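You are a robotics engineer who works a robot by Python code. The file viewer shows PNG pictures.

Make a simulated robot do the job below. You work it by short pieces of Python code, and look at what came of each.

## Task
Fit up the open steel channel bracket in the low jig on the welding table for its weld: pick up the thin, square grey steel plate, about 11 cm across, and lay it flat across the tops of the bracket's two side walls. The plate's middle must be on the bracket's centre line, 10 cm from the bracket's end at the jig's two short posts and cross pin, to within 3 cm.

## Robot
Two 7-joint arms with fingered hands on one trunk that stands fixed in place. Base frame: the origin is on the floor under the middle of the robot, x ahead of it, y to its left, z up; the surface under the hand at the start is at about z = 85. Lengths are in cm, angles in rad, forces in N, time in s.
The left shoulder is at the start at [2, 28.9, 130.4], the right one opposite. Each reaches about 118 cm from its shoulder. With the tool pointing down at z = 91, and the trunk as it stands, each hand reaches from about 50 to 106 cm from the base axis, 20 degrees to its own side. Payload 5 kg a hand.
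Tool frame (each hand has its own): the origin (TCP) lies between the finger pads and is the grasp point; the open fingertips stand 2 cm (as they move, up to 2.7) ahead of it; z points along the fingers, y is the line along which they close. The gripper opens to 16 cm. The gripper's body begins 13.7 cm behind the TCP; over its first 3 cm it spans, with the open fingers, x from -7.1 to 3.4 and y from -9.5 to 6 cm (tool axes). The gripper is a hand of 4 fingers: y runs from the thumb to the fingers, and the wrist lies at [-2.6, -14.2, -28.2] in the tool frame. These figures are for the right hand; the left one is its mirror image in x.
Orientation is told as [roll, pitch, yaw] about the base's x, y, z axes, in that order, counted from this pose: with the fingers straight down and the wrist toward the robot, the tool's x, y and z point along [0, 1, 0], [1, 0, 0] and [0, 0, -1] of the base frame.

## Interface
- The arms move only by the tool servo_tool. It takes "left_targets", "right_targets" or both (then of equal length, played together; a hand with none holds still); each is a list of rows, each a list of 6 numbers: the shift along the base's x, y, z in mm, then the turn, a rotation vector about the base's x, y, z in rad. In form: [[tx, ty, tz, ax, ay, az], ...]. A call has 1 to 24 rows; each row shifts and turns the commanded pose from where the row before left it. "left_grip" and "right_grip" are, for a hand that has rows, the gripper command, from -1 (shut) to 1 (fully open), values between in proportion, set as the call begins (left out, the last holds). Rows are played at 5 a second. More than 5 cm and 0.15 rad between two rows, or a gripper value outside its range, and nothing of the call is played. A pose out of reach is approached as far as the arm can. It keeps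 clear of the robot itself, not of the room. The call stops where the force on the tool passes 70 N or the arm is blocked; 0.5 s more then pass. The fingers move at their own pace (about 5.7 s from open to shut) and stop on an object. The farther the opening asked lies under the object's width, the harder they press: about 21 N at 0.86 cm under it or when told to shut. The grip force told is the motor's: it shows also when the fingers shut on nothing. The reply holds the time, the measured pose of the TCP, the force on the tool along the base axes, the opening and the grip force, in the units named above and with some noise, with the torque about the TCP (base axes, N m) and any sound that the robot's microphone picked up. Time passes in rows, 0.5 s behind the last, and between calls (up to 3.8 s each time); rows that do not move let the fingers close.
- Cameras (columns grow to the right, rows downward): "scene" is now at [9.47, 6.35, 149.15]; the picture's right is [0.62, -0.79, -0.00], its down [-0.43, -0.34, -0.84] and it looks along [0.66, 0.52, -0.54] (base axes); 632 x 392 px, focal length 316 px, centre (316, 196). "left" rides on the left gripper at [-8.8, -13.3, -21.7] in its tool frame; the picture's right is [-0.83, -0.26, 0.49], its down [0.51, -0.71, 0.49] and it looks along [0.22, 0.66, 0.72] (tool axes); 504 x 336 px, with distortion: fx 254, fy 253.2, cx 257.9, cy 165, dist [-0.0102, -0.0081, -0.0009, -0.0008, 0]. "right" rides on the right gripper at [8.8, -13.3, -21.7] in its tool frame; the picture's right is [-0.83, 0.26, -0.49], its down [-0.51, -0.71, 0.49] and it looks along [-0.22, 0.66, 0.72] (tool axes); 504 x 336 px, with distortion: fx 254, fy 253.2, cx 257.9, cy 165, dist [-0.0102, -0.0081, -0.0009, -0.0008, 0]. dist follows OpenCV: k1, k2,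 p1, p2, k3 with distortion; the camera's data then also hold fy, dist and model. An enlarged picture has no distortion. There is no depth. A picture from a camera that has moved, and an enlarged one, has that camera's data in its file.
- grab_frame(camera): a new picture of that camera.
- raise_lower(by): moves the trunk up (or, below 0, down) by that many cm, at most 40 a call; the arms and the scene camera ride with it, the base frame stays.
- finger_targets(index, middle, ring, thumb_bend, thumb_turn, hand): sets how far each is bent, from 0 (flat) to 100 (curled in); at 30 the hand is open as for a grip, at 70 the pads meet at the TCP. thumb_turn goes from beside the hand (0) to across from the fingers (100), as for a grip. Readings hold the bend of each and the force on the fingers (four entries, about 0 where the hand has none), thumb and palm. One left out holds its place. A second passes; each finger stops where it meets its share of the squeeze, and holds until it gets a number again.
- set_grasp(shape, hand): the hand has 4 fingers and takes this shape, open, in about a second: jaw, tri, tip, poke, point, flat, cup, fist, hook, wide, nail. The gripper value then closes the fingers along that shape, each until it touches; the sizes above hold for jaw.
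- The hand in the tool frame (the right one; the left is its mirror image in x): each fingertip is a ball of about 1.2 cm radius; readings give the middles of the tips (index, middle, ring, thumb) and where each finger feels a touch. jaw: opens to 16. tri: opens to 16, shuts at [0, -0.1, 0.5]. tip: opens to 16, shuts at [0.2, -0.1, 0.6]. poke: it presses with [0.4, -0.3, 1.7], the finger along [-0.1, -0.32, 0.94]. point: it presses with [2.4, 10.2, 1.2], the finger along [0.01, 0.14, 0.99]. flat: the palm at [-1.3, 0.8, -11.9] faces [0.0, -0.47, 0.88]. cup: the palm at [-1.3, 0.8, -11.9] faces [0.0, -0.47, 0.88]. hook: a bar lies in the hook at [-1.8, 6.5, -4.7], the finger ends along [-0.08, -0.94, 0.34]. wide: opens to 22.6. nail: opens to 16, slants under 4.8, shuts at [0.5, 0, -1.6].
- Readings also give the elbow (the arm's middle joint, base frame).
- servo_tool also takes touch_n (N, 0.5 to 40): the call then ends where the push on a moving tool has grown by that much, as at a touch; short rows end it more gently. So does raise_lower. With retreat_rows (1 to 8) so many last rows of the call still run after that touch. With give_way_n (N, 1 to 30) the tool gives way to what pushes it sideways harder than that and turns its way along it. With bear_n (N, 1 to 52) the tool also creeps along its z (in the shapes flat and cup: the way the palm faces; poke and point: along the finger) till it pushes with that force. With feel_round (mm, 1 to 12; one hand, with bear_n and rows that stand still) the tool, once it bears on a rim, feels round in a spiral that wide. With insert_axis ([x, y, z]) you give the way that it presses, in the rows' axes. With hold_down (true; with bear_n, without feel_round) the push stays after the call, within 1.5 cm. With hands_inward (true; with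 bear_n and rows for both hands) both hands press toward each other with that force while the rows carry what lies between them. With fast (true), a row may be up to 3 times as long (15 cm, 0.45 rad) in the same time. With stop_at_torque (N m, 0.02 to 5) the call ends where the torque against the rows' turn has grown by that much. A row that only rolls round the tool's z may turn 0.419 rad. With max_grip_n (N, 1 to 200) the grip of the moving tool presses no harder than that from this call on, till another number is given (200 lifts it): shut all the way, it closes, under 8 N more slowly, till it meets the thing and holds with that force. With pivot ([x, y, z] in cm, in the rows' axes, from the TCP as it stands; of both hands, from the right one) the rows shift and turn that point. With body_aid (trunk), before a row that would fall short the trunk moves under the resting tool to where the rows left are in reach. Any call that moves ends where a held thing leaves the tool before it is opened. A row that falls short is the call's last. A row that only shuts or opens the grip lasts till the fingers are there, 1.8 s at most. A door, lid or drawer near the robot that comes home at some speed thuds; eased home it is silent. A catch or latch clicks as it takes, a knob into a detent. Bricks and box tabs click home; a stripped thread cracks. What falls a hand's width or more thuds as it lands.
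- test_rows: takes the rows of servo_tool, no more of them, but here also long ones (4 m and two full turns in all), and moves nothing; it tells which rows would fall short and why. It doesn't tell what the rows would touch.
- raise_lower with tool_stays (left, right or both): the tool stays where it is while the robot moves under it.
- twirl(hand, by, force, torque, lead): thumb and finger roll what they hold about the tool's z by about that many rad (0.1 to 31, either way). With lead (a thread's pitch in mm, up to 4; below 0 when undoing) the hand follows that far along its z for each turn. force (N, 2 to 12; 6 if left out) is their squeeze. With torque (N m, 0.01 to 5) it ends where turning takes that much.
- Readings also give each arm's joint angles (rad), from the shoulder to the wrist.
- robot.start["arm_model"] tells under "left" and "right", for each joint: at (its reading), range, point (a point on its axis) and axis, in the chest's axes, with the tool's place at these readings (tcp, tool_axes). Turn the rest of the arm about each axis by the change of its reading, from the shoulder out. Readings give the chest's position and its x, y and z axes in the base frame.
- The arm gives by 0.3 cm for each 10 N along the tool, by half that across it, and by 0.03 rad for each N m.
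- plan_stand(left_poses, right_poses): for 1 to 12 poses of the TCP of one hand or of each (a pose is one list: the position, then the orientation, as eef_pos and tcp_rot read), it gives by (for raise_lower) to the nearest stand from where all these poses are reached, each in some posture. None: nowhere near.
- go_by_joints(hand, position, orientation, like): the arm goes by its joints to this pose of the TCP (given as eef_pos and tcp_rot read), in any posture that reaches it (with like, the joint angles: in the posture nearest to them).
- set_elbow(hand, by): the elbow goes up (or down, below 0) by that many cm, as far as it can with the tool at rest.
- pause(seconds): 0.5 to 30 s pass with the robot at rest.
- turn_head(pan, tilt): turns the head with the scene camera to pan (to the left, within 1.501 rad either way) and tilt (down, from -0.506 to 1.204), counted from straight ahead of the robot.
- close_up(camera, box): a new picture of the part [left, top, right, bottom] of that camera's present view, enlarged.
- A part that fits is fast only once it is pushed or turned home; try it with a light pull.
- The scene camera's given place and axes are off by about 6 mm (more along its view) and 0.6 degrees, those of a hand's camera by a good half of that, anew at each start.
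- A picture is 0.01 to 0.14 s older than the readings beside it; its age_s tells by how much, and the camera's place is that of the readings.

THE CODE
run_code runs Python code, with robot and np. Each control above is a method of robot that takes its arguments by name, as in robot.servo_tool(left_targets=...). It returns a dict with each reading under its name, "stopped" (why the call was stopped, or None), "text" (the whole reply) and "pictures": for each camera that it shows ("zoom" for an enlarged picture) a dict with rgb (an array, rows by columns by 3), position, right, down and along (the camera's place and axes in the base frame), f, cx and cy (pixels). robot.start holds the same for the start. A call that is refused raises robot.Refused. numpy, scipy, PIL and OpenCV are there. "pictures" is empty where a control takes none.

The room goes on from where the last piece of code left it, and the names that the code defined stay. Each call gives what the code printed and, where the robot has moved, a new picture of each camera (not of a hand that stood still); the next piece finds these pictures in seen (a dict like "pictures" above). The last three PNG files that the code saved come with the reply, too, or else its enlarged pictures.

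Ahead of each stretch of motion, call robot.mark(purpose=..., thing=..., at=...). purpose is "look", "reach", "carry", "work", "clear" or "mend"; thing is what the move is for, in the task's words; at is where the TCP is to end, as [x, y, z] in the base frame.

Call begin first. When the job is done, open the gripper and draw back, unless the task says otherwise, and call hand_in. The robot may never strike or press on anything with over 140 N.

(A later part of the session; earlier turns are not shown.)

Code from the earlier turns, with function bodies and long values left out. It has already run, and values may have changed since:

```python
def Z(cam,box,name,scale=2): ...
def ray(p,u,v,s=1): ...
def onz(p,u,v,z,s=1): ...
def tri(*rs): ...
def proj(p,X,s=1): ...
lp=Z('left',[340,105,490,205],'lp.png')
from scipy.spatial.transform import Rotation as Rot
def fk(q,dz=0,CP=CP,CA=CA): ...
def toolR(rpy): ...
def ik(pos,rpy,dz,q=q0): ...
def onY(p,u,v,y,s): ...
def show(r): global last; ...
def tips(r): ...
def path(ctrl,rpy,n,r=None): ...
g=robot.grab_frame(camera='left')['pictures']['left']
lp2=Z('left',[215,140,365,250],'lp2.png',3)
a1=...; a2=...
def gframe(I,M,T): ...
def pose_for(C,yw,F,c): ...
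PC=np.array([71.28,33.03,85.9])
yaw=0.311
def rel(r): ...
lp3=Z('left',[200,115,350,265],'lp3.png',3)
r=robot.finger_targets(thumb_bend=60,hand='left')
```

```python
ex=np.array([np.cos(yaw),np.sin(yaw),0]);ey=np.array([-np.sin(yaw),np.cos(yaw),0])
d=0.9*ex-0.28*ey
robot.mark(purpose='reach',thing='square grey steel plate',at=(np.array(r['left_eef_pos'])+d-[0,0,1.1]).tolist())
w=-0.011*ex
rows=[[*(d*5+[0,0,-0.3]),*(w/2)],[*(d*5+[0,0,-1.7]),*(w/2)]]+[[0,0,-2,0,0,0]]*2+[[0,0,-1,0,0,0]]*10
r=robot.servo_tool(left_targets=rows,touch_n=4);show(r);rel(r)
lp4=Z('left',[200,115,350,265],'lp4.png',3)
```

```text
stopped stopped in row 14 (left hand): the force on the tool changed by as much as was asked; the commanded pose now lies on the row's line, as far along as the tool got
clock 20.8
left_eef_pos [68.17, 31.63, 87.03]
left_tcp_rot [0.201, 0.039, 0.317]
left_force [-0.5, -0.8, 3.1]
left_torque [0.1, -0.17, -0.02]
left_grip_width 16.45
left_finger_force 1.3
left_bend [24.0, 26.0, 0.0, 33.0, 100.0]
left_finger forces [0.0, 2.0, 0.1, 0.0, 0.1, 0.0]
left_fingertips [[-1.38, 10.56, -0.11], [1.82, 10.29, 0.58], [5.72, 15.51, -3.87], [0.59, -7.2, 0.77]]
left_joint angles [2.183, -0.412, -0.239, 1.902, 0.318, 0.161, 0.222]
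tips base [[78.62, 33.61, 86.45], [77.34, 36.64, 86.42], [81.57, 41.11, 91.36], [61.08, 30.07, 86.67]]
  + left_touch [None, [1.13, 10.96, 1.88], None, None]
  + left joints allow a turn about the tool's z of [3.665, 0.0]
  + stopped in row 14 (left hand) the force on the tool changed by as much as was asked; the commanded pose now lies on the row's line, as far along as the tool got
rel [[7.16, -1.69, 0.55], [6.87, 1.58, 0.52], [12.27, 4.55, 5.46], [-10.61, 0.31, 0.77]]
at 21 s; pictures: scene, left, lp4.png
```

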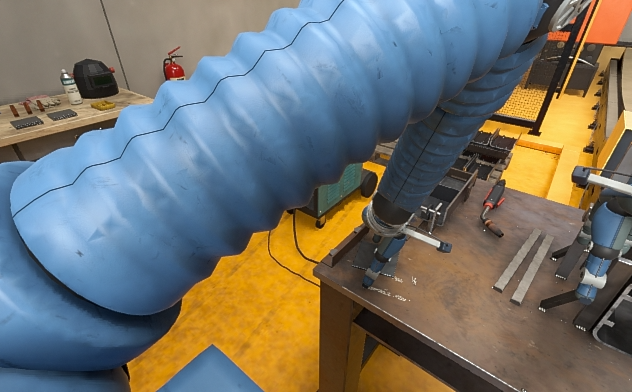

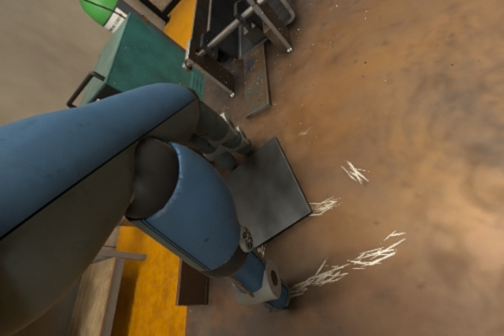

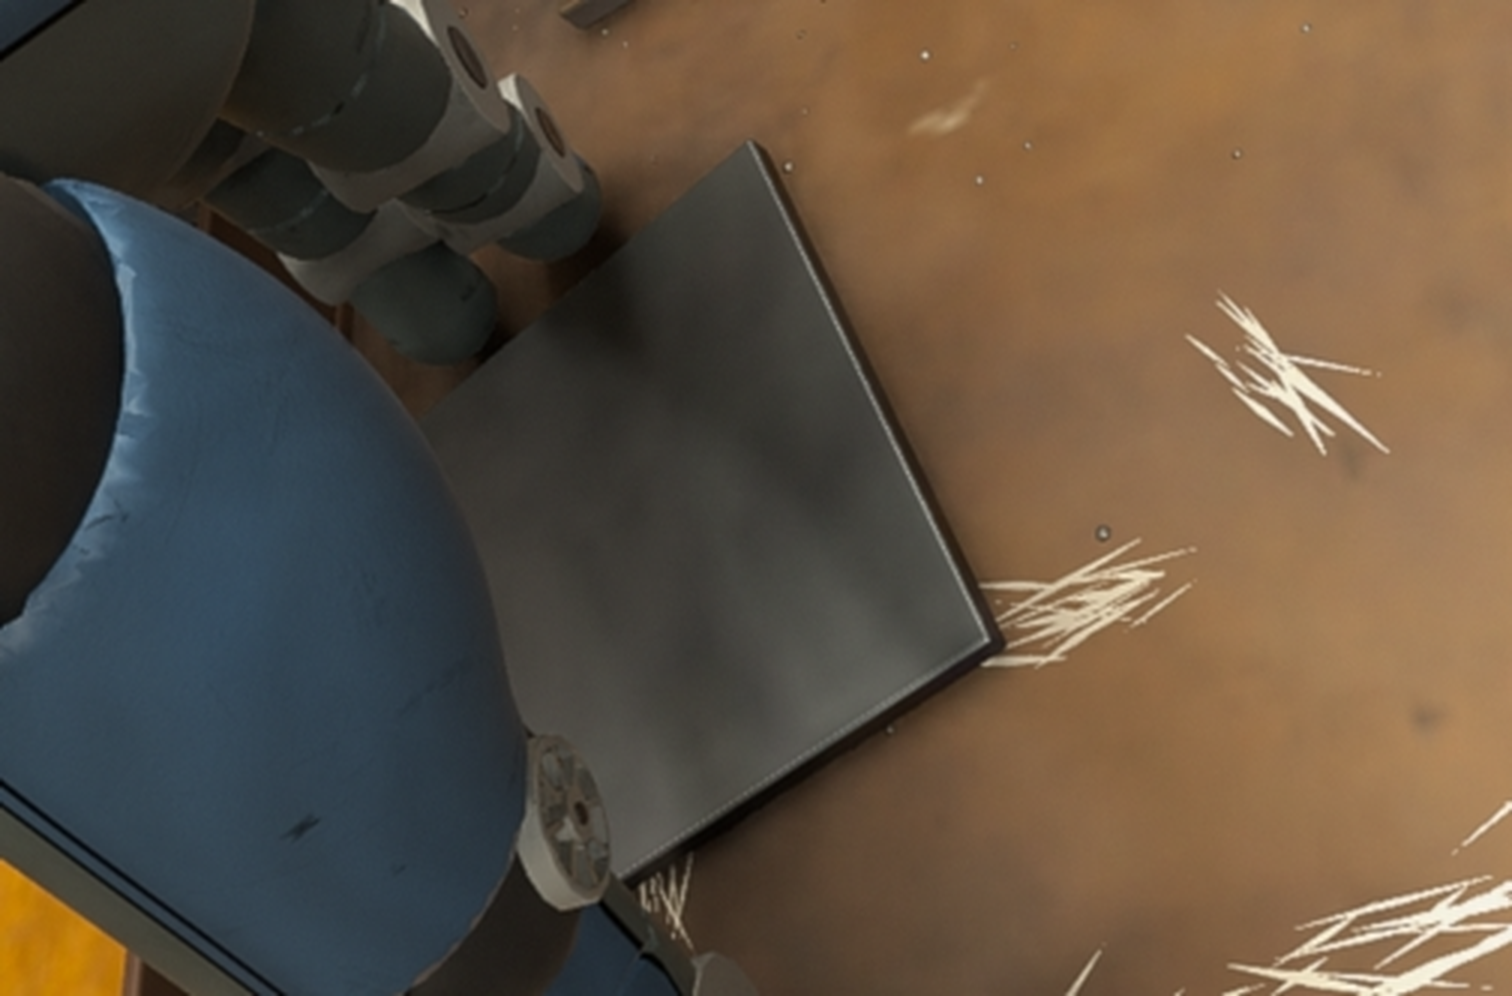

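```python
r=robot.servo_tool(left_targets=[[0,0,-0.8,*(-0.01*ex+0.004*ey)]]);show(r);rel(r)
r=robot.finger_targets(thumb_bend=85,hand='left');show(r);rel(r)
r=robot.pause(seconds=1.0);show(r);rel(r)
lp4=Z('left',[200,115,350,265],'lp4.png',3)
```

```text
stopped None
clock 21.7
left_eef_pos [68.11, 31.77, 87.08]
left_tcp_rot [0.188, 0.046, 0.318]
left_force [-0.8, 1.6, 4.9]
left_torque [0.2, -0.4, 0.18]
left_grip_width 16.34
left_finger_force 2.4
left_bend [24.0, 26.0, 0.0, 18.0, 100.0]
left_finger forces [0.1, 4.4, 0.0, 0.0, 0.1, 0.0]
left_fingertips [[-1.38, 10.56, -0.11], [1.93, 10.41, 0.44], [5.72, 15.51, -3.87], [0.68, -7.12, 0.74]]
left_joint angles [2.189, -0.387, -0.23, 1.901, 0.307, 0.159, 0.216]
tips base [[78.55, 33.76, 86.44], [77.37, 36.9, 86.53], [81.51, 41.33, 91.23], [61.08, 30.3, 86.81]]
  + left_touch [None, [1.15, 11.16, 1.78], None, None]
  + left joints allow a turn about the tool's z of [3.665, 0.0]
rel [[7.15, -1.53, 0.54], [6.98, 1.82, 0.63], [12.28, 4.78, 5.33], [-10.55, 0.53, 0.91]]
stopped None
clock 23.1
left_eef_pos [68.18, 31.53, 87.28]
left_tcp_rot [0.187, 0.05, 0.317]
left_force [-3.8, -0.1, 10.9]
left_torque [0.1, 0.03, 0.06]
left_grip_width 11.3
left_finger_force 6.4
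left_bend [24.0, 26.0, 0.0, 81.0, 100.0]
left_finger forces [0.1, 3.4, 0.0, 0.0, 9.9, 0.0]
left_fingertips [[-1.38, 10.56, -0.11], [1.44, 10.19, 0.62], [5.72, 15.51, -3.87], [0.21, -2.16, 0.85]]
left_joint angles [2.192, -0.386, -0.23, 1.895, 0.305, 0.147, 0.215]
tips base [[78.62, 33.51, 86.6], [77.36, 36.15, 86.43], [81.6, 41.09, 91.36], [65.98, 31.19, 86.59]]
  + left_mean force [-0.44, 0.53, 4.88]
  + left_touch [None, [1.09, 10.18, 1.73], None, [-0.14, -2.29, 2.26]]
  + right_mean force [-0.01, -0.06, -0.15]
rel [[7.14, -1.79, 0.7], [6.74, 1.11, 0.53], [12.29, 4.52, 5.46], [-5.61, -0.13, 0.69]]
stopped None
clock 24.1
left_eef_pos [68.03, 31.7, 87.33]
left_tcp_rot [0.185, 0.059, 0.313]
left_force [-5.2, 0.8, 11.1]
left_torque [-0.02, 0.12, -0.01]
left_grip_width 10.23
left_finger_force 6.0
left_bend [24.0, 26.0, 0.0, 84.0, 100.0]
left_finger forces [0.3, 0.3, 0.0, 0.1, 12.7, 0.0]
left_fingertips [[-1.38, 10.56, -0.11], [1.99, 10.43, 0.44], [5.72, 15.51, -3.87], [-0.23, -1.14, 0.49]]
left_joint angles [2.194, -0.377, -0.229, 1.894, 0.298, 0.138, 0.209]
tips base [[78.48, 33.63, 86.56], [77.31, 36.84, 86.65], [81.52, 41.23, 91.26], [66.96, 31.21, 86.87]]
  + left_mean force [-2.57, 0.79, 9.53]
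  + left_touch [None, [1.78, 9.9, 1.41], None, [-0.07, -0.99, 1.83]]
  + right_mean force [-0.05, 0.06, 0.12]
rel [[7.03, -1.63, 0.66], [6.9, 1.79, 0.75], [12.26, 4.67, 5.36], [-4.67, -0.41, 0.97]]
at 24 s; pictures: scene, left, lp4.png
```

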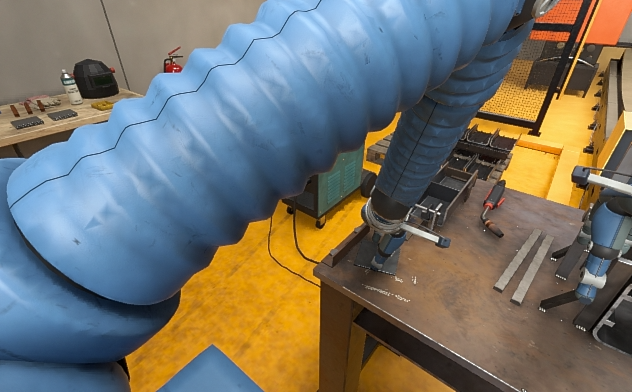

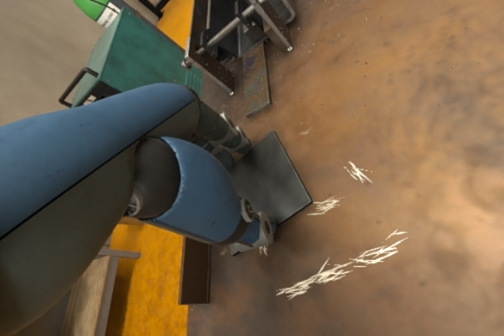

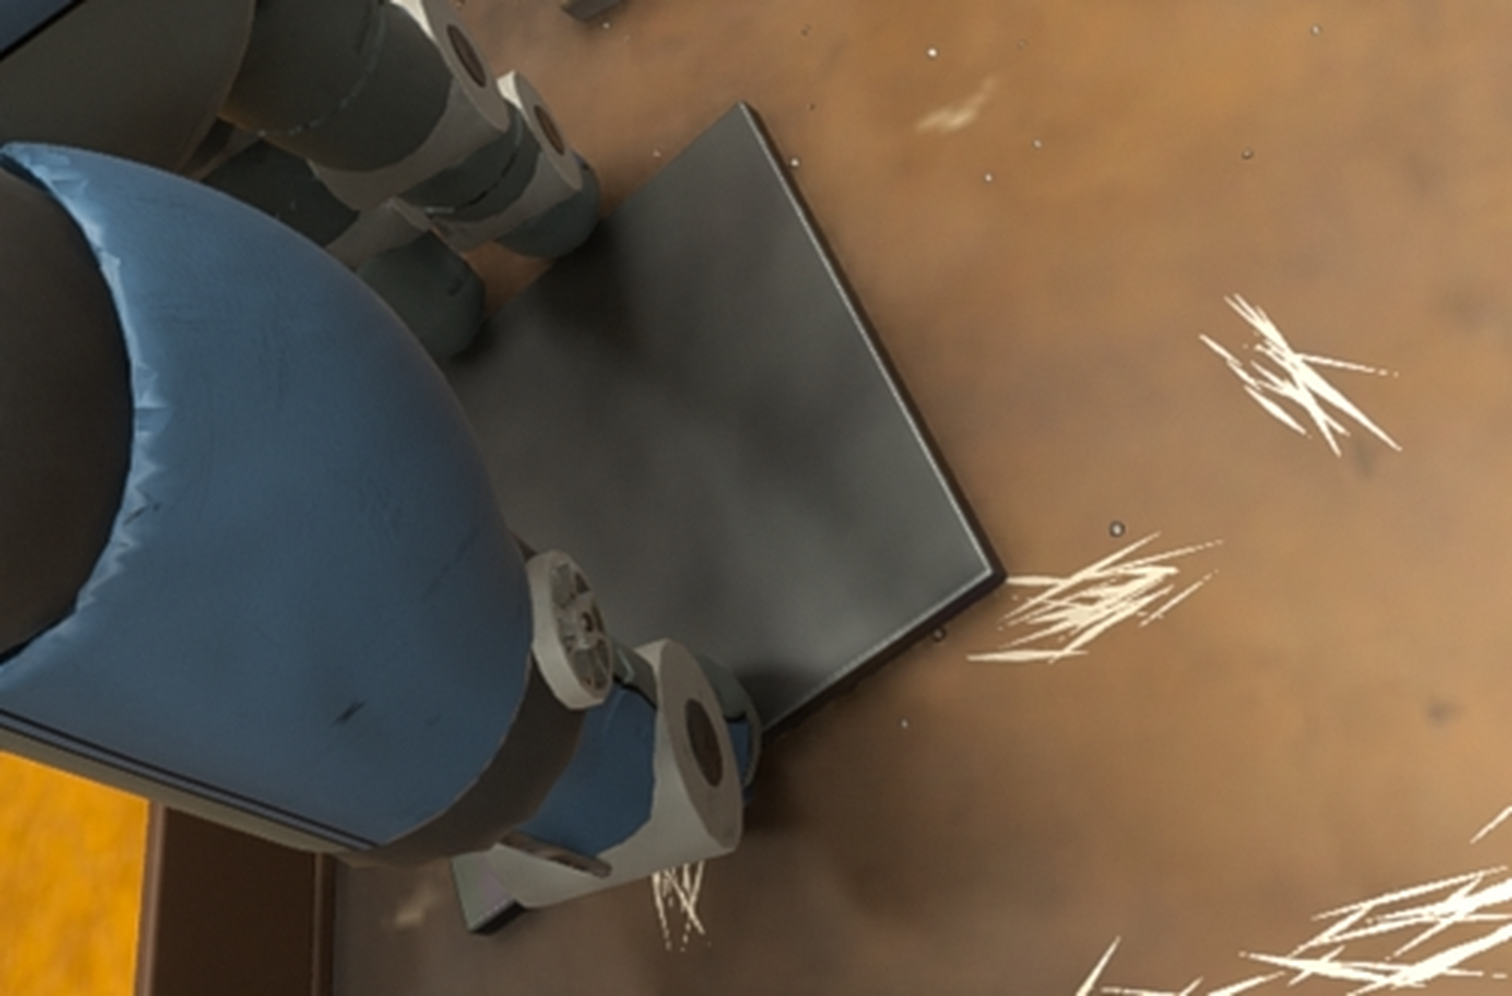

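```python
t1=Z('left',[222,195,306,270],'t1.png',2)
t2=Z('scene',[340,235,420,290],'t2.png',2)
t3=Z('right',[190,270,280,336],'t3.png',2)
for z in (85.55,85.65):
    B=np.array([onz(lp4,u,v,z,3) for u,v in [(741,100),(993,571),(467,928)]])
    print(((B-PC)@Rot.from_euler('z',yaw).as_matrix()).round(2))
for t in (0.3,0.4,0.5,0.6): print(t,proj(lp4,B[1]-[0,0,t],3),proj(lp2,a2-[0,0,t],3))
```

```text
[[ 6.97 -5.74 -0.35]
 [-4.17 -5.91 -0.35]
 [-4.26  5.56 -0.35]]
[[ 6.87 -5.77 -0.25]
 [-4.22 -5.95 -0.25]
 [-4.31  5.47 -0.25]]
0.3 [1002.403799    575.84927096] [1041.41498077  714.76807718]
0.4 [1005.46849409  577.44880068] [1043.55507863  716.97433438]
0.5 [1008.51618284  579.03945442] [1045.68396846  719.16903707]
0.6 [1011.54700641  580.62130587] [1047.80173809  721.35227579]
at 24 s; pictures: t1.png, t2.png, t3.png
```

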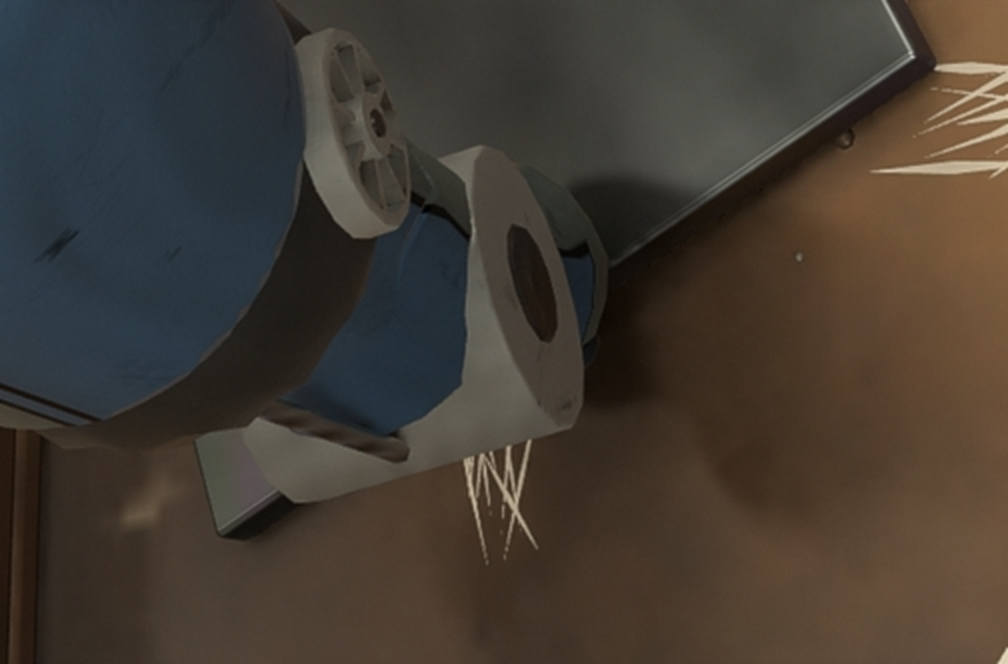

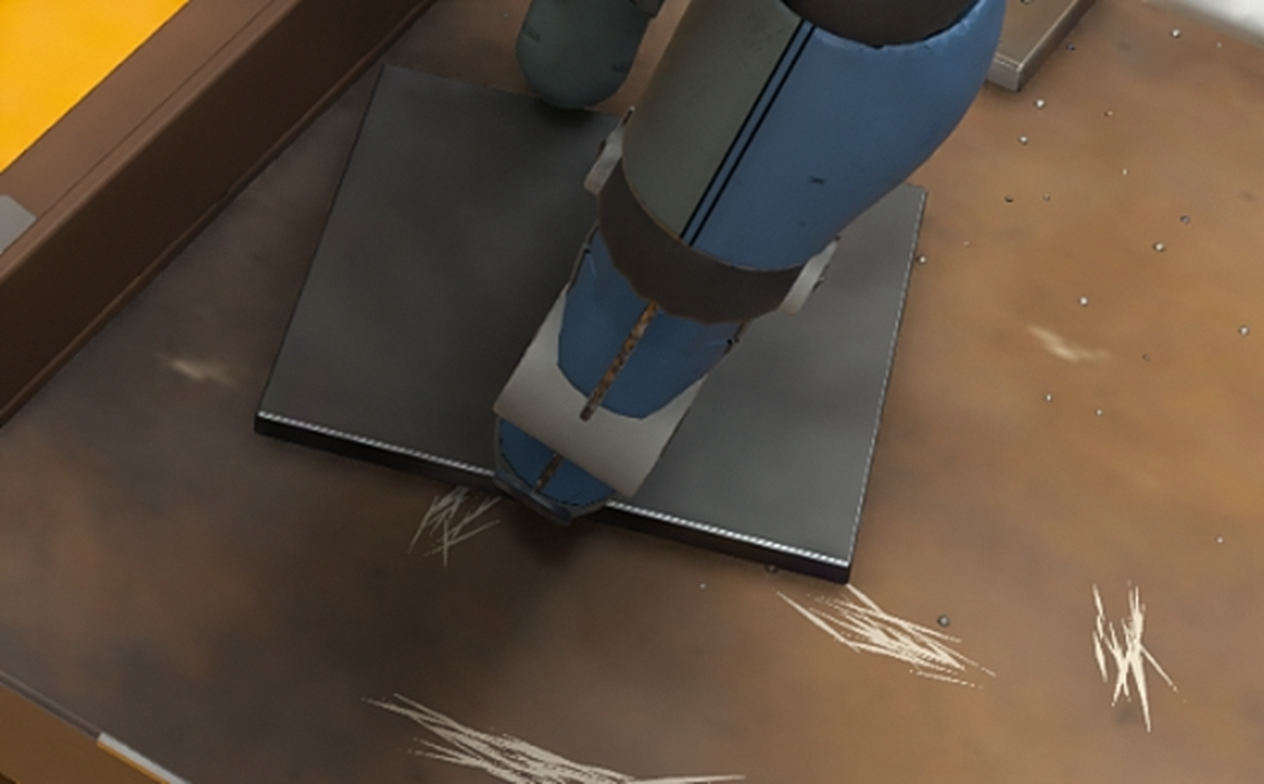

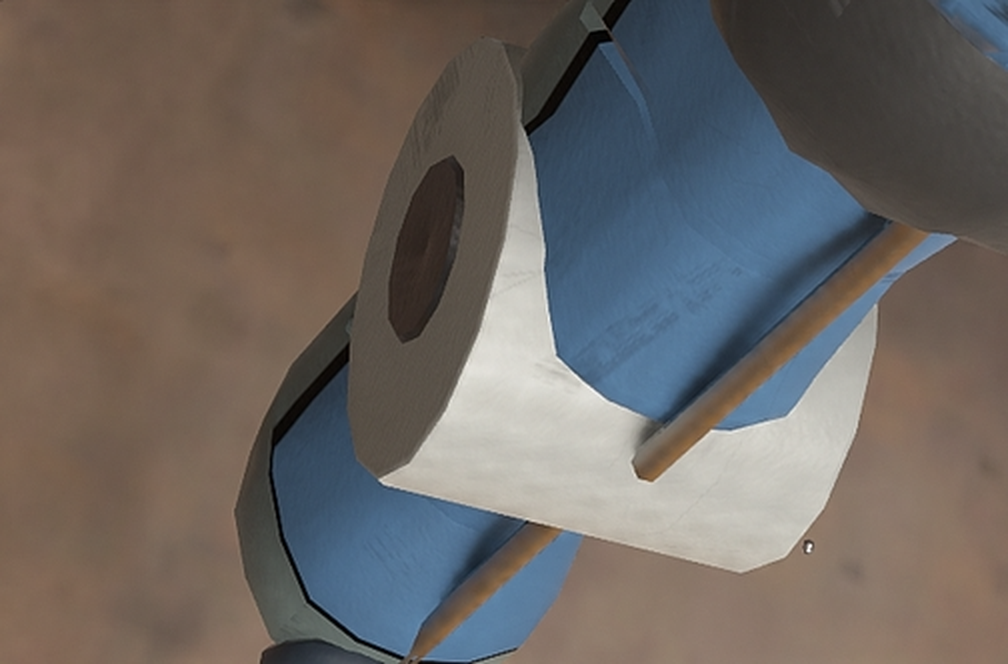

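```python
robot.mark(purpose='mend',thing='square grey steel plate',at=r['left_eef_pos'])
r=robot.finger_targets(thumb_bend=73,hand='left');show(r);rel(r)
r=robot.finger_targets(index=21,middle=23,hand='left');show(r);rel(r)
lp5=Z('left',[200,115,350,265],'lp5.png',3)
se=Z('scene',[300,230,460,345],'se.png',2)
```

```text
stopped None
clock 25.7
left_eef_pos [68.44, 31.66, 87.34]
left_tcp_rot [0.182, 0.046, 0.317]
left_force [1.7, 0.7, 6.4]
left_torque [0.13, -0.49, 0.07]
left_grip_width 12.26
left_finger_force 3.3
left_bend [25.0, 26.0, 0.0, 32.0, 100.0]
left_finger forces [4.4, 0.9, 0.1, 0.0, 1.4, 0.0]
left_fingertips [[-1.15, 10.36, 0.04], [2.05, 10.52, 0.49], [5.72, 15.51, -3.87], [0.3, -3.26, 0.98]]
left_joint angles [2.192, -0.382, -0.229, 1.897, 0.305, 0.155, 0.215]
tips base [[78.61, 33.81, 86.62], [77.76, 36.93, 86.75], [81.84, 41.24, 91.46], [65.16, 31.08, 86.58]]
  + left_mean force [1.3, 0.79, 7.73]
  + left_touch [[-1.4, 10.36, 1.01], [1.83, 10.32, 1.58], None, [-0.13, -3.84, 2.51]]
  + right_mean force [-0.12, 0.07, 0.02]
rel [[7.22, -1.5, 0.72], [7.37, 1.73, 0.85], [12.56, 4.58, 5.56], [-6.42, 0.02, 0.68]]
stopped None
clock 27.1
left_eef_pos [68.15, 31.59, 87.27]
left_tcp_rot [0.185, 0.062, 0.311]
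left_force [1.0, 1.7, 6.8]
left_torque [-0.03, 0.3, -0.07]
left_grip_width 13.32
left_finger_force 4.0
left_bend [20.0, 24.0, 0.0, 14.0, 100.0]
left_finger forces [0.0, 0.4, 0.0, 0.1, 6.6, 0.1]
left_fingertips [[-1.38, 11.28, -0.44], [2.08, 10.94, 0.4], [5.72, 15.51, -3.87], [0.13, -3.43, 0.9]]
left_joint angles [2.192, -0.375, -0.227, 1.888, 0.297, 0.134, 0.208]
tips base [[79.32, 33.67, 86.75], [77.9, 36.95, 86.58], [81.67, 41.09, 91.16], [64.75, 30.81, 86.62]]
  + left_mean force [0.55, 1.87, 6.48]
  + left_touch [None, [1.72, 10.47, 1.36], None, [-0.53, -4.08, 2.46]]
  + right_mean force [0.05, -0.22, -0.04]
rel [[7.85, -1.85, 0.85], [7.5, 1.7, 0.68], [12.36, 4.5, 5.26], [-6.9, -0.12, 0.72]]
at 27 s; pictures: scene, left, lp5.png, se.png
```

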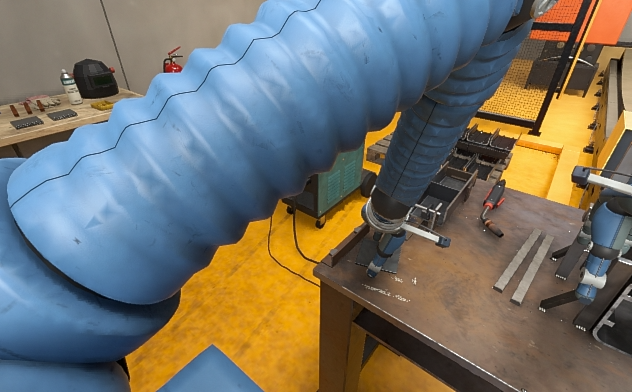

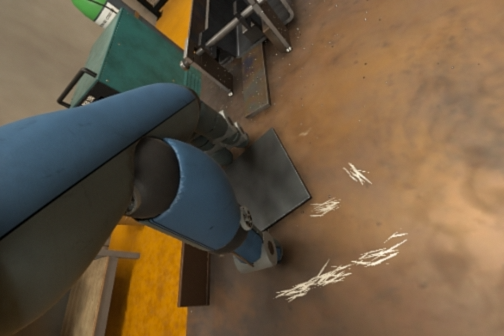

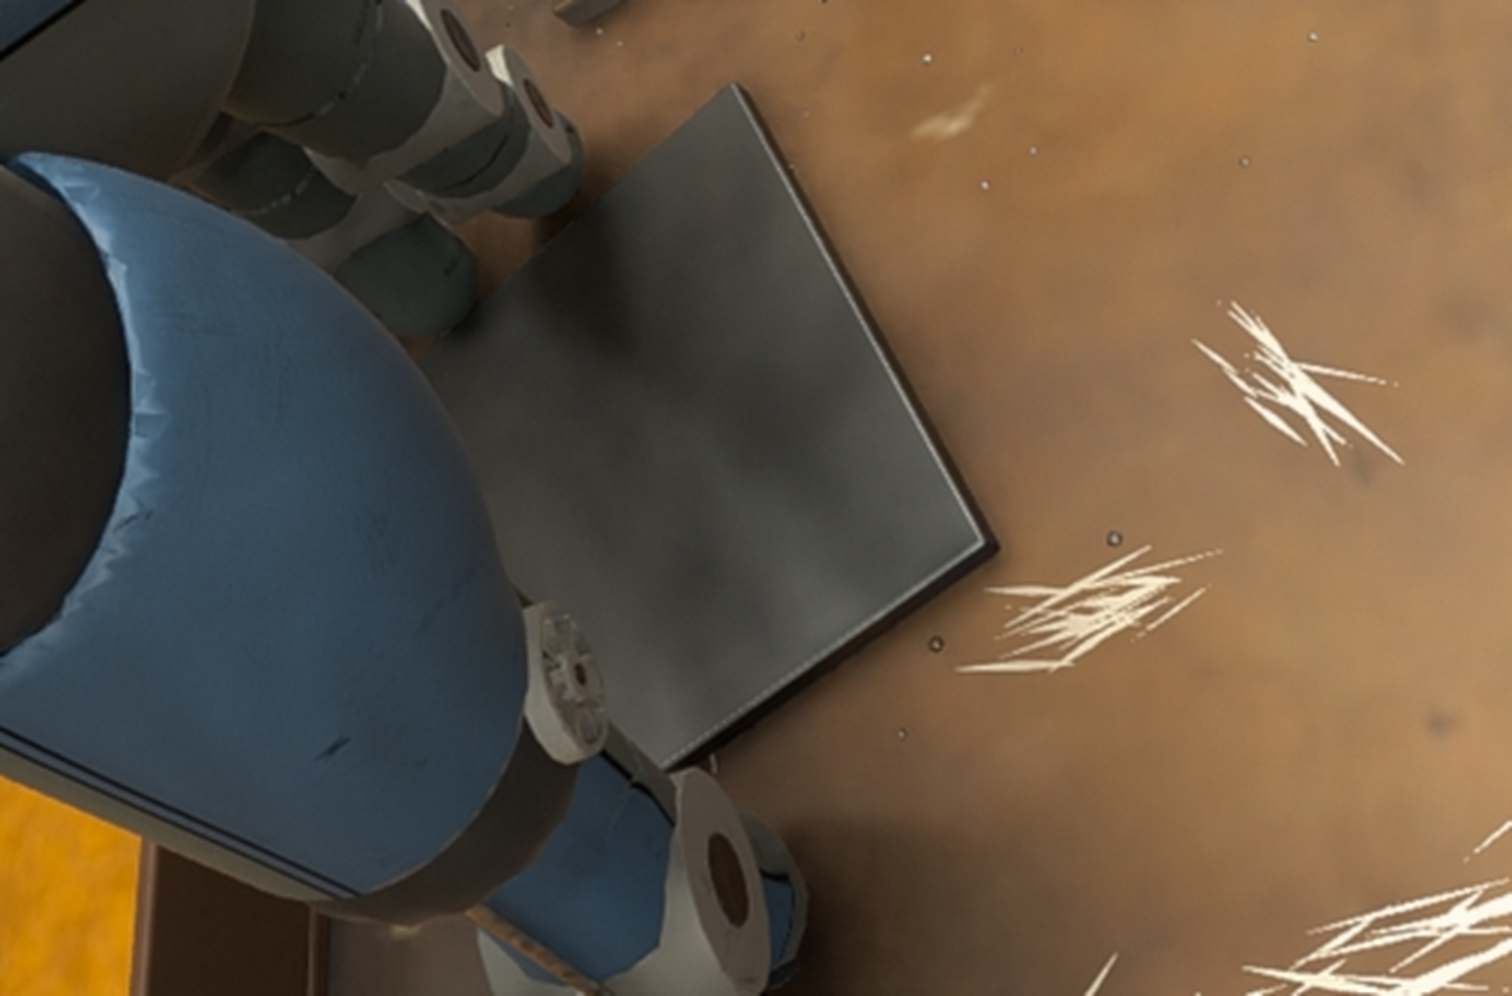

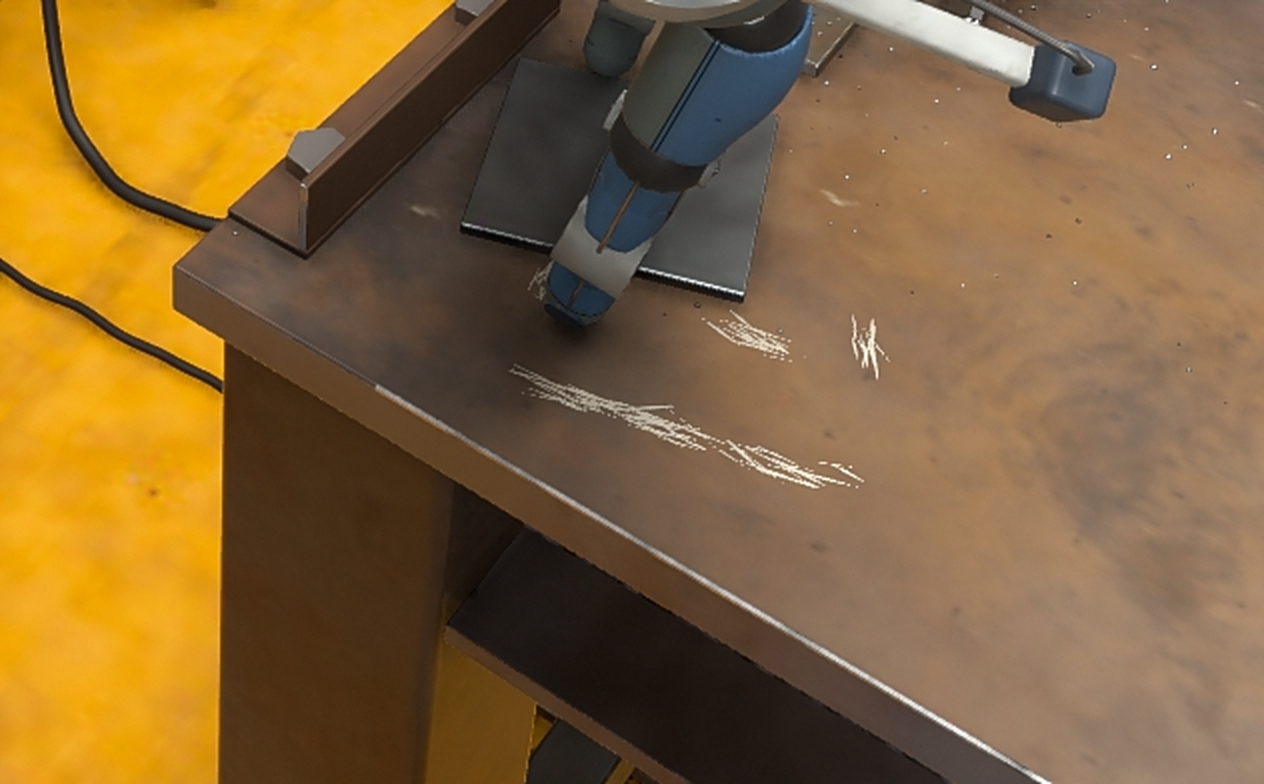

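```python
for zt in (85.15,85.5):
    E=[onz(se,u,v,zt,2) for u,v in [(173,266),(376,387),(700,580),(1040,782)]]
    B=np.array([onz(se,u,v,zt+0.5,2) for u,v in [(521,58),(779,116),(744,293),(461,223)]])
    print(zt,np.round(E,2).tolist(),B.round(2).tolist(),B.mean(0).round(2),np.arctan2(*(B[0]+B[1]-B[2]-B[3])[1::-1]))
    B=np.array([onz(lp5,u,v,zt+0.5,3) for u,v in [(735,82),(986,541),(480,303),(665,768)]])
    print('  left',B.round(2).tolist(),np.arctan2(*(B[0]-B[1])[1::-1]))
    print('  edge from left cam',onz(g,192,328,zt).round(2),onz(g,480,328,zt).round(2))
```

```text
85.15 [[57.54, 45.26, 85.15], [57.42, 35.31, 85.15], [57.26, 21.71, 85.15], [57.15, 9.8, 85.15]] [[76.67, 40.56, 85.65], [80.23, 29.75, 85.65], [69.88, 26.32, 85.65], [66.28, 37.16, 85.65]] [73.26 33.45 85.65] 0.31832630979107
  left [[79.93, 29.45, 85.65], [69.58, 25.92, 85.65], [77.72, 36.09, 85.65], [67.43, 32.18, 85.65]] 0.3279623439396472
  edge from left cam [57.09 44.01 85.15] [56.84 14.84 85.15]
85.5 [[57.28, 45.04, 85.5], [57.16, 35.15, 85.5], [57.0, 21.62, 85.5], [56.89, 9.78, 85.5]] [[76.3, 40.37, 86.0], [79.84, 29.62, 86.0], [69.55, 26.21, 86.0], [65.96, 36.99, 86.0]] [72.91 33.3  86.  ] 0.31832630979107057
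  left [[79.62, 29.23, 86.0], [69.44, 25.77, 86.0], [77.45, 35.77, 86.0], [67.32, 31.92, 86.0]] 0.3279623439396473
  edge from left cam [57.1  43.71 85.5 ] [56.86 14.9  85.5 ]
at 27 s; pictures: none, as the robot has not moved
```

```python
o_=np.array([0.26,0.11,0.314])
fm=np.array([0.32,11.15,-0.03])
tgt=PC+8.35*ex-0.35*ey;tgt[2]=86.65
p_=tgt-toolR(o_)@fm
cmd={'left_eef_pos':[68.17,31.6,87.0],'left_tcp_rot':[0.185,0.056,0.314]}
print(p_)
robot.mark(purpose='work',thing='square grey steel plate',at=(p_-14.7*ex).tolist())
r=robot.servo_tool(left_targets=path([[68.17,31.6,p_[2]+0.3],p_],o_,4,cmd));show(r);rel(r)
r=robot.servo_tool(left_targets=[[0,0,-0.7,0,0,0]]*8,touch_n=1.5);show(r);rel(r)
```

```text
[68.87732012 31.53838271 87.76344301]
stopped None
clock 31.1
left_eef_pos [68.88, 31.55, 87.69]
left_tcp_rot [0.263, 0.115, 0.312]
left_force [-0.3, -0.1, 0.1]
left_torque [0.02, -0.02, -0.01]
left_grip_width 13.21
left_finger_force 0.1
left_bend [21.0, 23.0, 0.0, 15.0, 100.0]
left_finger forces [0.1, 0.1, 0.0, 0.0, 0.1, 0.1]
left_fingertips [[-1.21, 11.3, -0.45], [1.94, 11.1, 0.38], [5.72, 15.51, -3.87], [0.44, -3.26, 0.73]]
left_joint angles [2.215, -0.07, 0.063, 1.817, 1.461, 0.414, -1.241]
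tips base [[79.97, 33.78, 86.51], [78.78, 36.82, 86.55], [82.73, 40.76, 91.1], [65.54, 31.12, 87.48]]
  + left joints allow a turn about the tool's z of [2.793, -2.269]
rel [[8.5, -1.95, 0.61], [8.3, 1.31, 0.65], [13.26, 3.86, 5.2], [-6.04, -0.06, 1.58]]
stopped stopped in row 5 (left hand): the force on the tool changed by as much as was asked; the commanded pose now lies on the row's line, as far along as the tool got
clock 32.5
left_eef_pos [68.86, 31.63, 87.46]
left_tcp_rot [0.261, 0.115, 0.312]
left_force [-0.4, 0.3, 0.3]
left_torque [-0.02, 0.01, 0.0]
left_grip_width 13.21
left_finger_force 0.0
left_bend [21.0, 23.0, 0.0, 15.0, 100.0]
left_finger forces [0.0, 0.0, 0.0, 0.0, 0.0, 0.1]
left_fingertips [[-1.21, 11.3, -0.45], [1.79, 11.25, 0.28], [5.72, 15.51, -3.87], [0.44, -3.26, 0.73]]
left_joint angles [2.213, -0.07, 0.061, 1.813, 1.461, 0.414, -1.241]
tips base [[79.95, 33.86, 86.29], [78.96, 36.78, 86.36], [82.7, 40.85, 90.86], [65.52, 31.2, 87.25]]
  + left joints allow a turn about the tool's z of [2.793, -2.269]
  + stopped in row 5 (left hand) the force on the tool changed by as much as was asked; the commanded pose now lies on the row's line, as far along as the tool got
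rel [[8.51, -1.87, 0.39], [8.46, 1.22, 0.46], [13.27, 3.95, 4.96], [-6.04, 0.02, 1.35]]
at 33 s; pictures: scene, left
```

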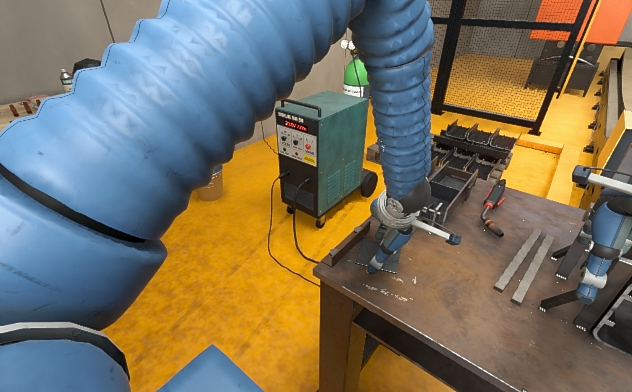

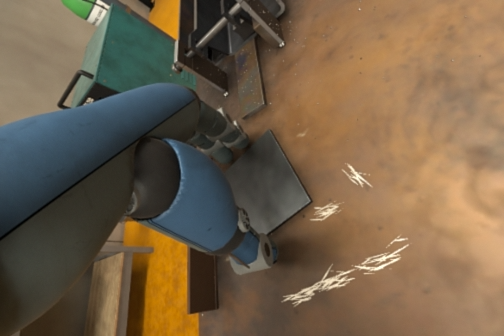

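```python
def line(d,n,w=(0,0,0)):
    u=np.diff((1-np.cos(np.linspace(0,np.pi,n+1)))/2)
    return np.c_[u[:,None]*np.array(d)*10,u[:,None]*np.array(w)].tolist()
rows=line(-13.8*ex,22)
t=robot.test_rows(left_targets=rows)['text'];print(t)
if t.startswith('every'):
    r=robot.servo_tool(left_targets=rows);show(r);rel(r)
    lp6=Z('left',[200,115,350,285],'lp6.png',3)
    se=Z('scene',[300,250,420,345],'se.png',2)
```

```text
every row is in reach
left fingertips at the last pose, as now bent (base frame): [[66.8, 29.4, 86.4], [65.7, 32.4, 86.5], [69.5, 36.5, 90.9], [52.4, 27.0, 87.2]]
stopped None
clock 37.6
left_eef_pos [55.76, 27.3, 87.86]
left_tcp_rot [0.259, 0.101, 0.31]
left_force [0.4, -0.2, 2.4]
left_torque [0.07, -0.26, -0.01]
left_grip_width 13.03
left_finger_force 1.6
left_bend [22.0, 22.0, 0.0, 17.0, 100.0]
left_finger forces [1.9, 1.1, 0.1, 0.1, 0.1, 0.1]
left_fingertips [[-1.17, 11.14, -0.4], [1.54, 11.43, 0.07], [5.72, 15.51, -3.87], [0.44, -3.26, 0.73]]
left_joint angles [2.306, -0.079, 0.197, 2.169, 1.105, 0.604, -0.759]
tips base [[66.7, 29.51, 86.82], [66.16, 32.21, 87.03], [69.57, 36.49, 91.48], [52.43, 26.88, 87.6]]
  + left_touch [[-1.54, 11.21, 0.61], [0.76, 12.11, 1.48], None, None]
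  + left joints allow a turn about the tool's z of [4.363, -5.585]
rel [[-5.44, -1.95, 0.92], [-5.12, 0.79, 1.13], [-0.57, 3.82, 5.58], [-19.83, -0.09, 1.7]]
at 38 s; pictures: scene, left, lp6.png, se.png
```

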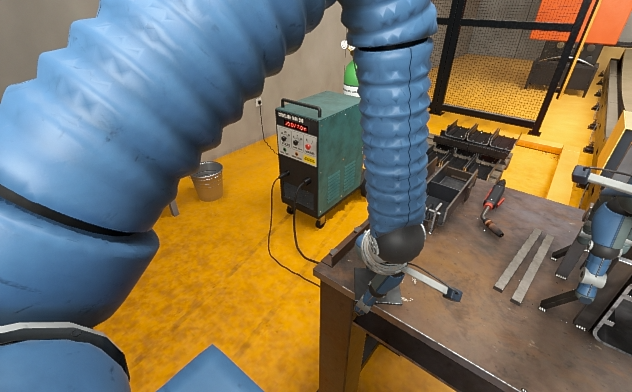

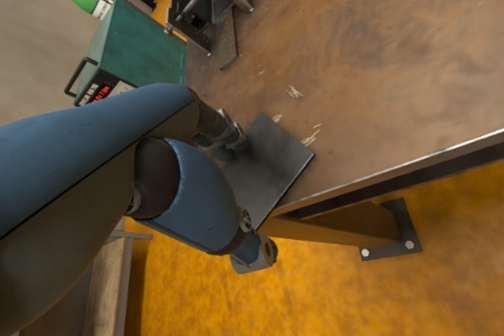

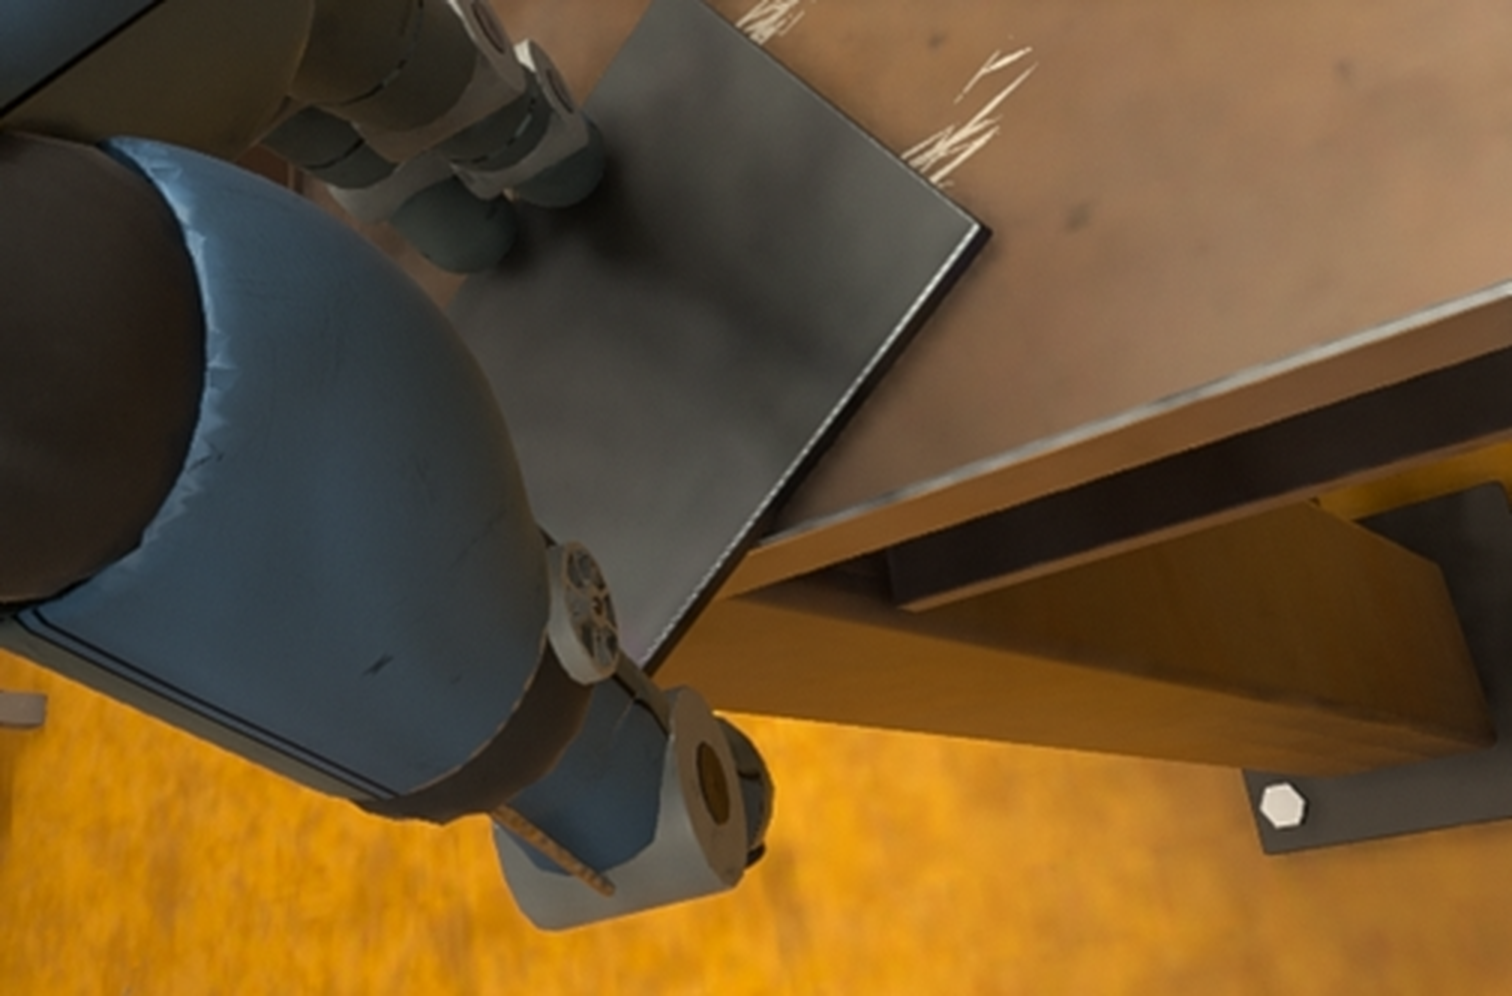

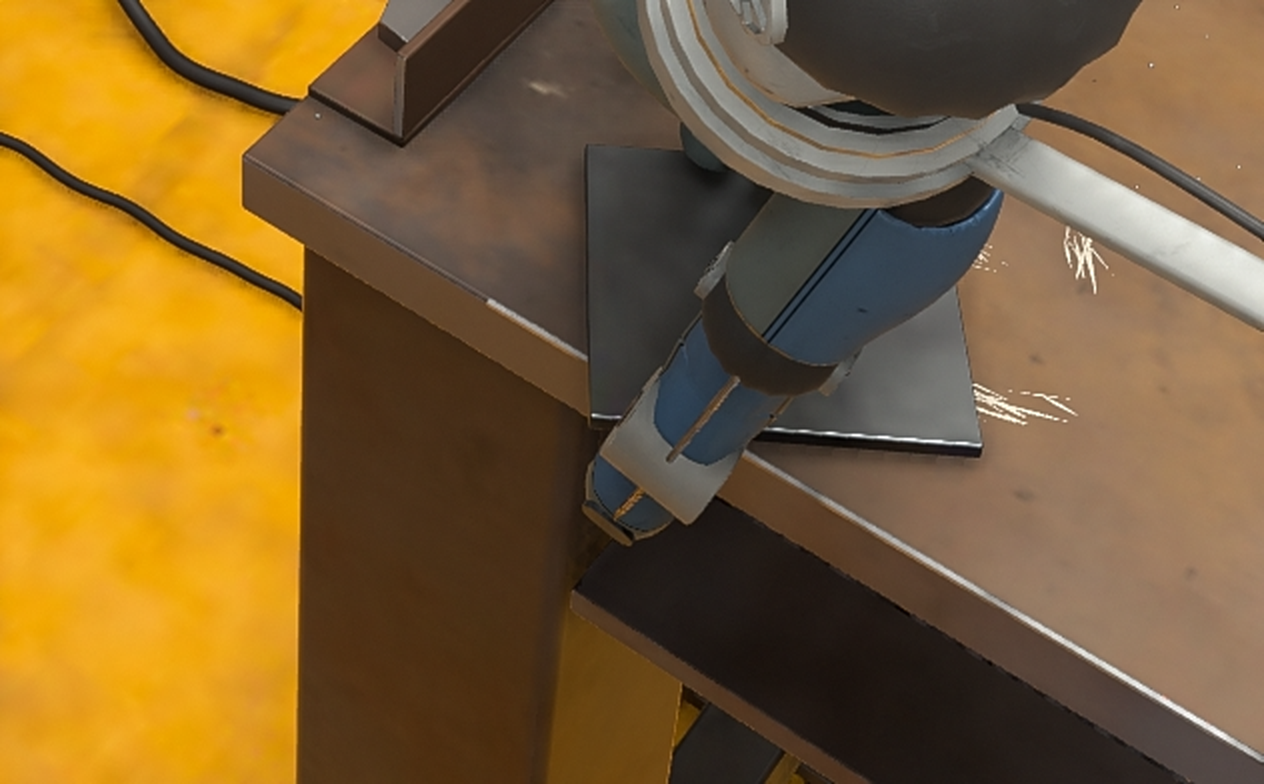

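```python
for zt in (85.15,85.4):
    B=np.array([onz(se,u,v,zt+0.5,2) for u,v in [(585,144),(983,444),(590,414)]])
    print(zt,B.round(2).tolist(),((B[0]+B[1])/2).round(2),np.arctan2(*(B[0]-B[2])[1::-1]),np.arctan2(*(B[2]-B[1])[1::-1])-np.pi/2,onz(se,760,461,zt,2))
    B=np.array([onz(lp6,u,v,zt+0.5,3) for u,v in [(700,0),(979,222),(638,660),(652,0),(447,305)]])
    print('  left',B.round(2).tolist(),np.arctan2(*(B[0]-B[1])[1::-1]),np.arctan2(*(B[2]-B[1])[1::-1])-np.pi/2,np.arctan2(*(B[4]-B[3])[1::-1])-np.pi/2)
    print('  edge',onz(lp6,780,536,zt,3).round(2),onz(lp6,1500,290,zt,3).round(2))
t1=Z('left',[180,100,264,170],'t1.png',2)
t3=Z('right',[240,105,330,185],'t3.png',2)
```

```text
85.15 [[64.55, 36.28, 85.65], [61.56, 20.65, 85.65], [55.38, 30.28, 85.65]] [63.05 28.46 85.65] 0.5791193600264924 0.5700704529422529 [57.38154381 25.64502443 85.15      ]
  left [[69.2, 25.57, 85.65], [61.18, 20.29, 85.65], [55.36, 29.29, 85.65], [69.98, 26.89, 85.65], [65.07, 34.24, 85.65]] 0.5825041742568625 0.5741485456370636 0.5885943831715585
  edge [57.   25.88 85.15] [57.04 13.06 85.15]
85.4 [[64.34, 36.16, 85.9], [61.35, 20.59, 85.9], [55.2, 30.19, 85.9]] [62.84 28.38 85.9 ] 0.5791193600264927 0.5700704529422529 [57.19440921 25.56809675 85.4       ]
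  left [[68.98, 25.4, 85.9], [61.05, 20.18, 85.9], [55.29, 29.07, 85.9], [69.74, 26.71, 85.9], [64.89, 33.97, 85.9]] 0.5825041742568641 0.5741485456370636 0.5885943831715594
  edge [56.92 25.71 85.4 ] [56.95 13.03 85.4 ]
at 38 s; pictures: t1.png, t3.png
```

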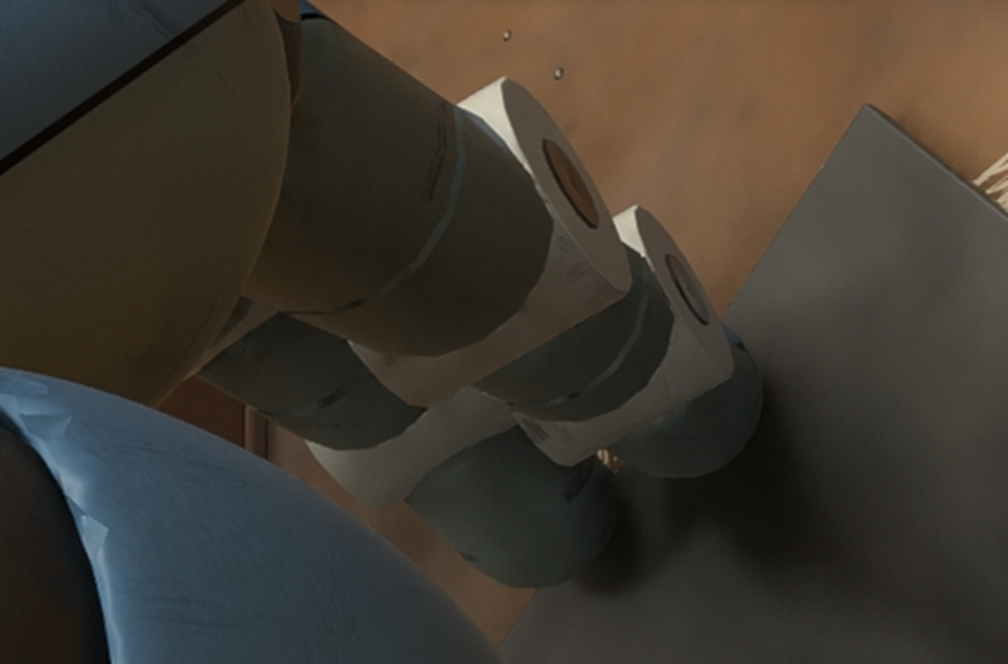

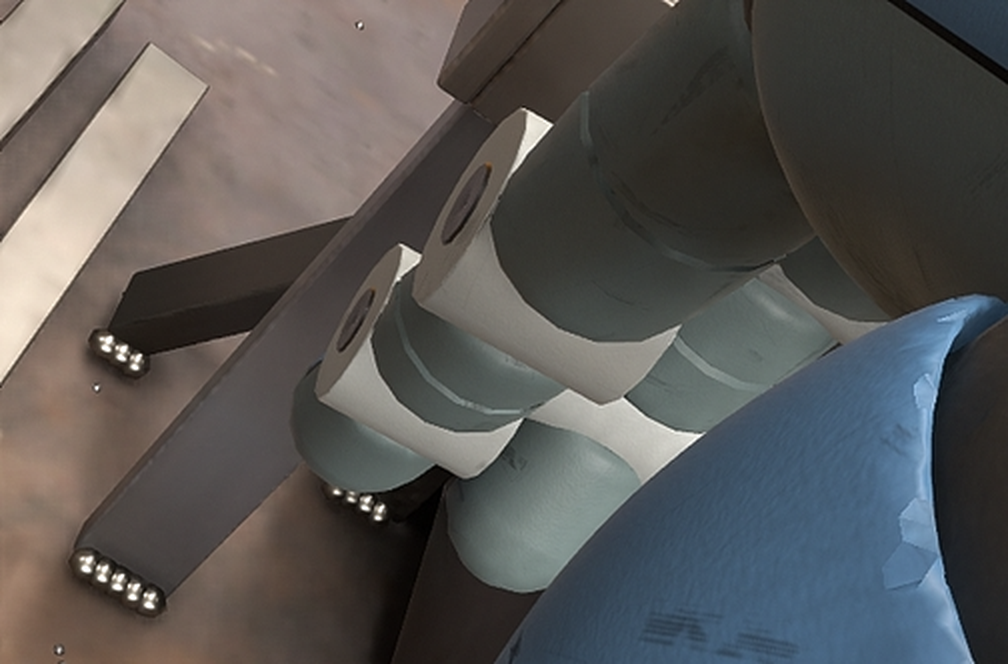

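```python
d=-3.6*np.array([np.cos(0.42),np.sin(0.42),0])
robot.mark(purpose='work',thing='square grey steel plate',at=(np.array(r['left_eef_pos'])+d).tolist())
r=robot.servo_tool(left_targets=[[0,0,-1,*(-0.02*ex)],[0,0,-0.5,*(-0.02*ex)]]+line(d,10),bear_n=8);show(r)
lp6=Z('left',[200,95,350,285],'lp6.png',3)
se=Z('scene',[300,250,420,345],'se.png',2)
```

```text
stopped None
clock 40.6
left_eef_pos [52.75, 26.14, 87.56]
left_tcp_rot [0.223, 0.074, 0.315]
left_force [1.9, 3.8, 9.9]
left_torque [0.35, -1.06, 0.31]
left_grip_width 12.5
left_finger_force 6.9
left_bend [23.0, 23.0, 0.0, 16.0, 100.0]
left_finger forces [9.9, 4.1, 0.1, 0.0, 0.0, 0.1]
left_fingertips [[-1.16, 10.56, -0.08], [1.97, 11.12, 0.26], [5.72, 15.51, -3.87], [0.44, -3.26, 0.73]]
left_joint angles [2.299, -0.044, 0.251, 2.264, 0.993, 0.712, -0.607]
tips base [[63.11, 28.31, 86.6], [62.69, 31.46, 86.92], [66.35, 35.54, 91.44], [49.43, 25.68, 87.19]]
  + left_touch [[-1.41, 10.76, 0.77], [1.37, 11.89, 1.63], None, None]
  + left joints allow a turn about the tool's z of [4.363, -5.585]
at 41 s; pictures: scene, left, lp6.png, se.png
```

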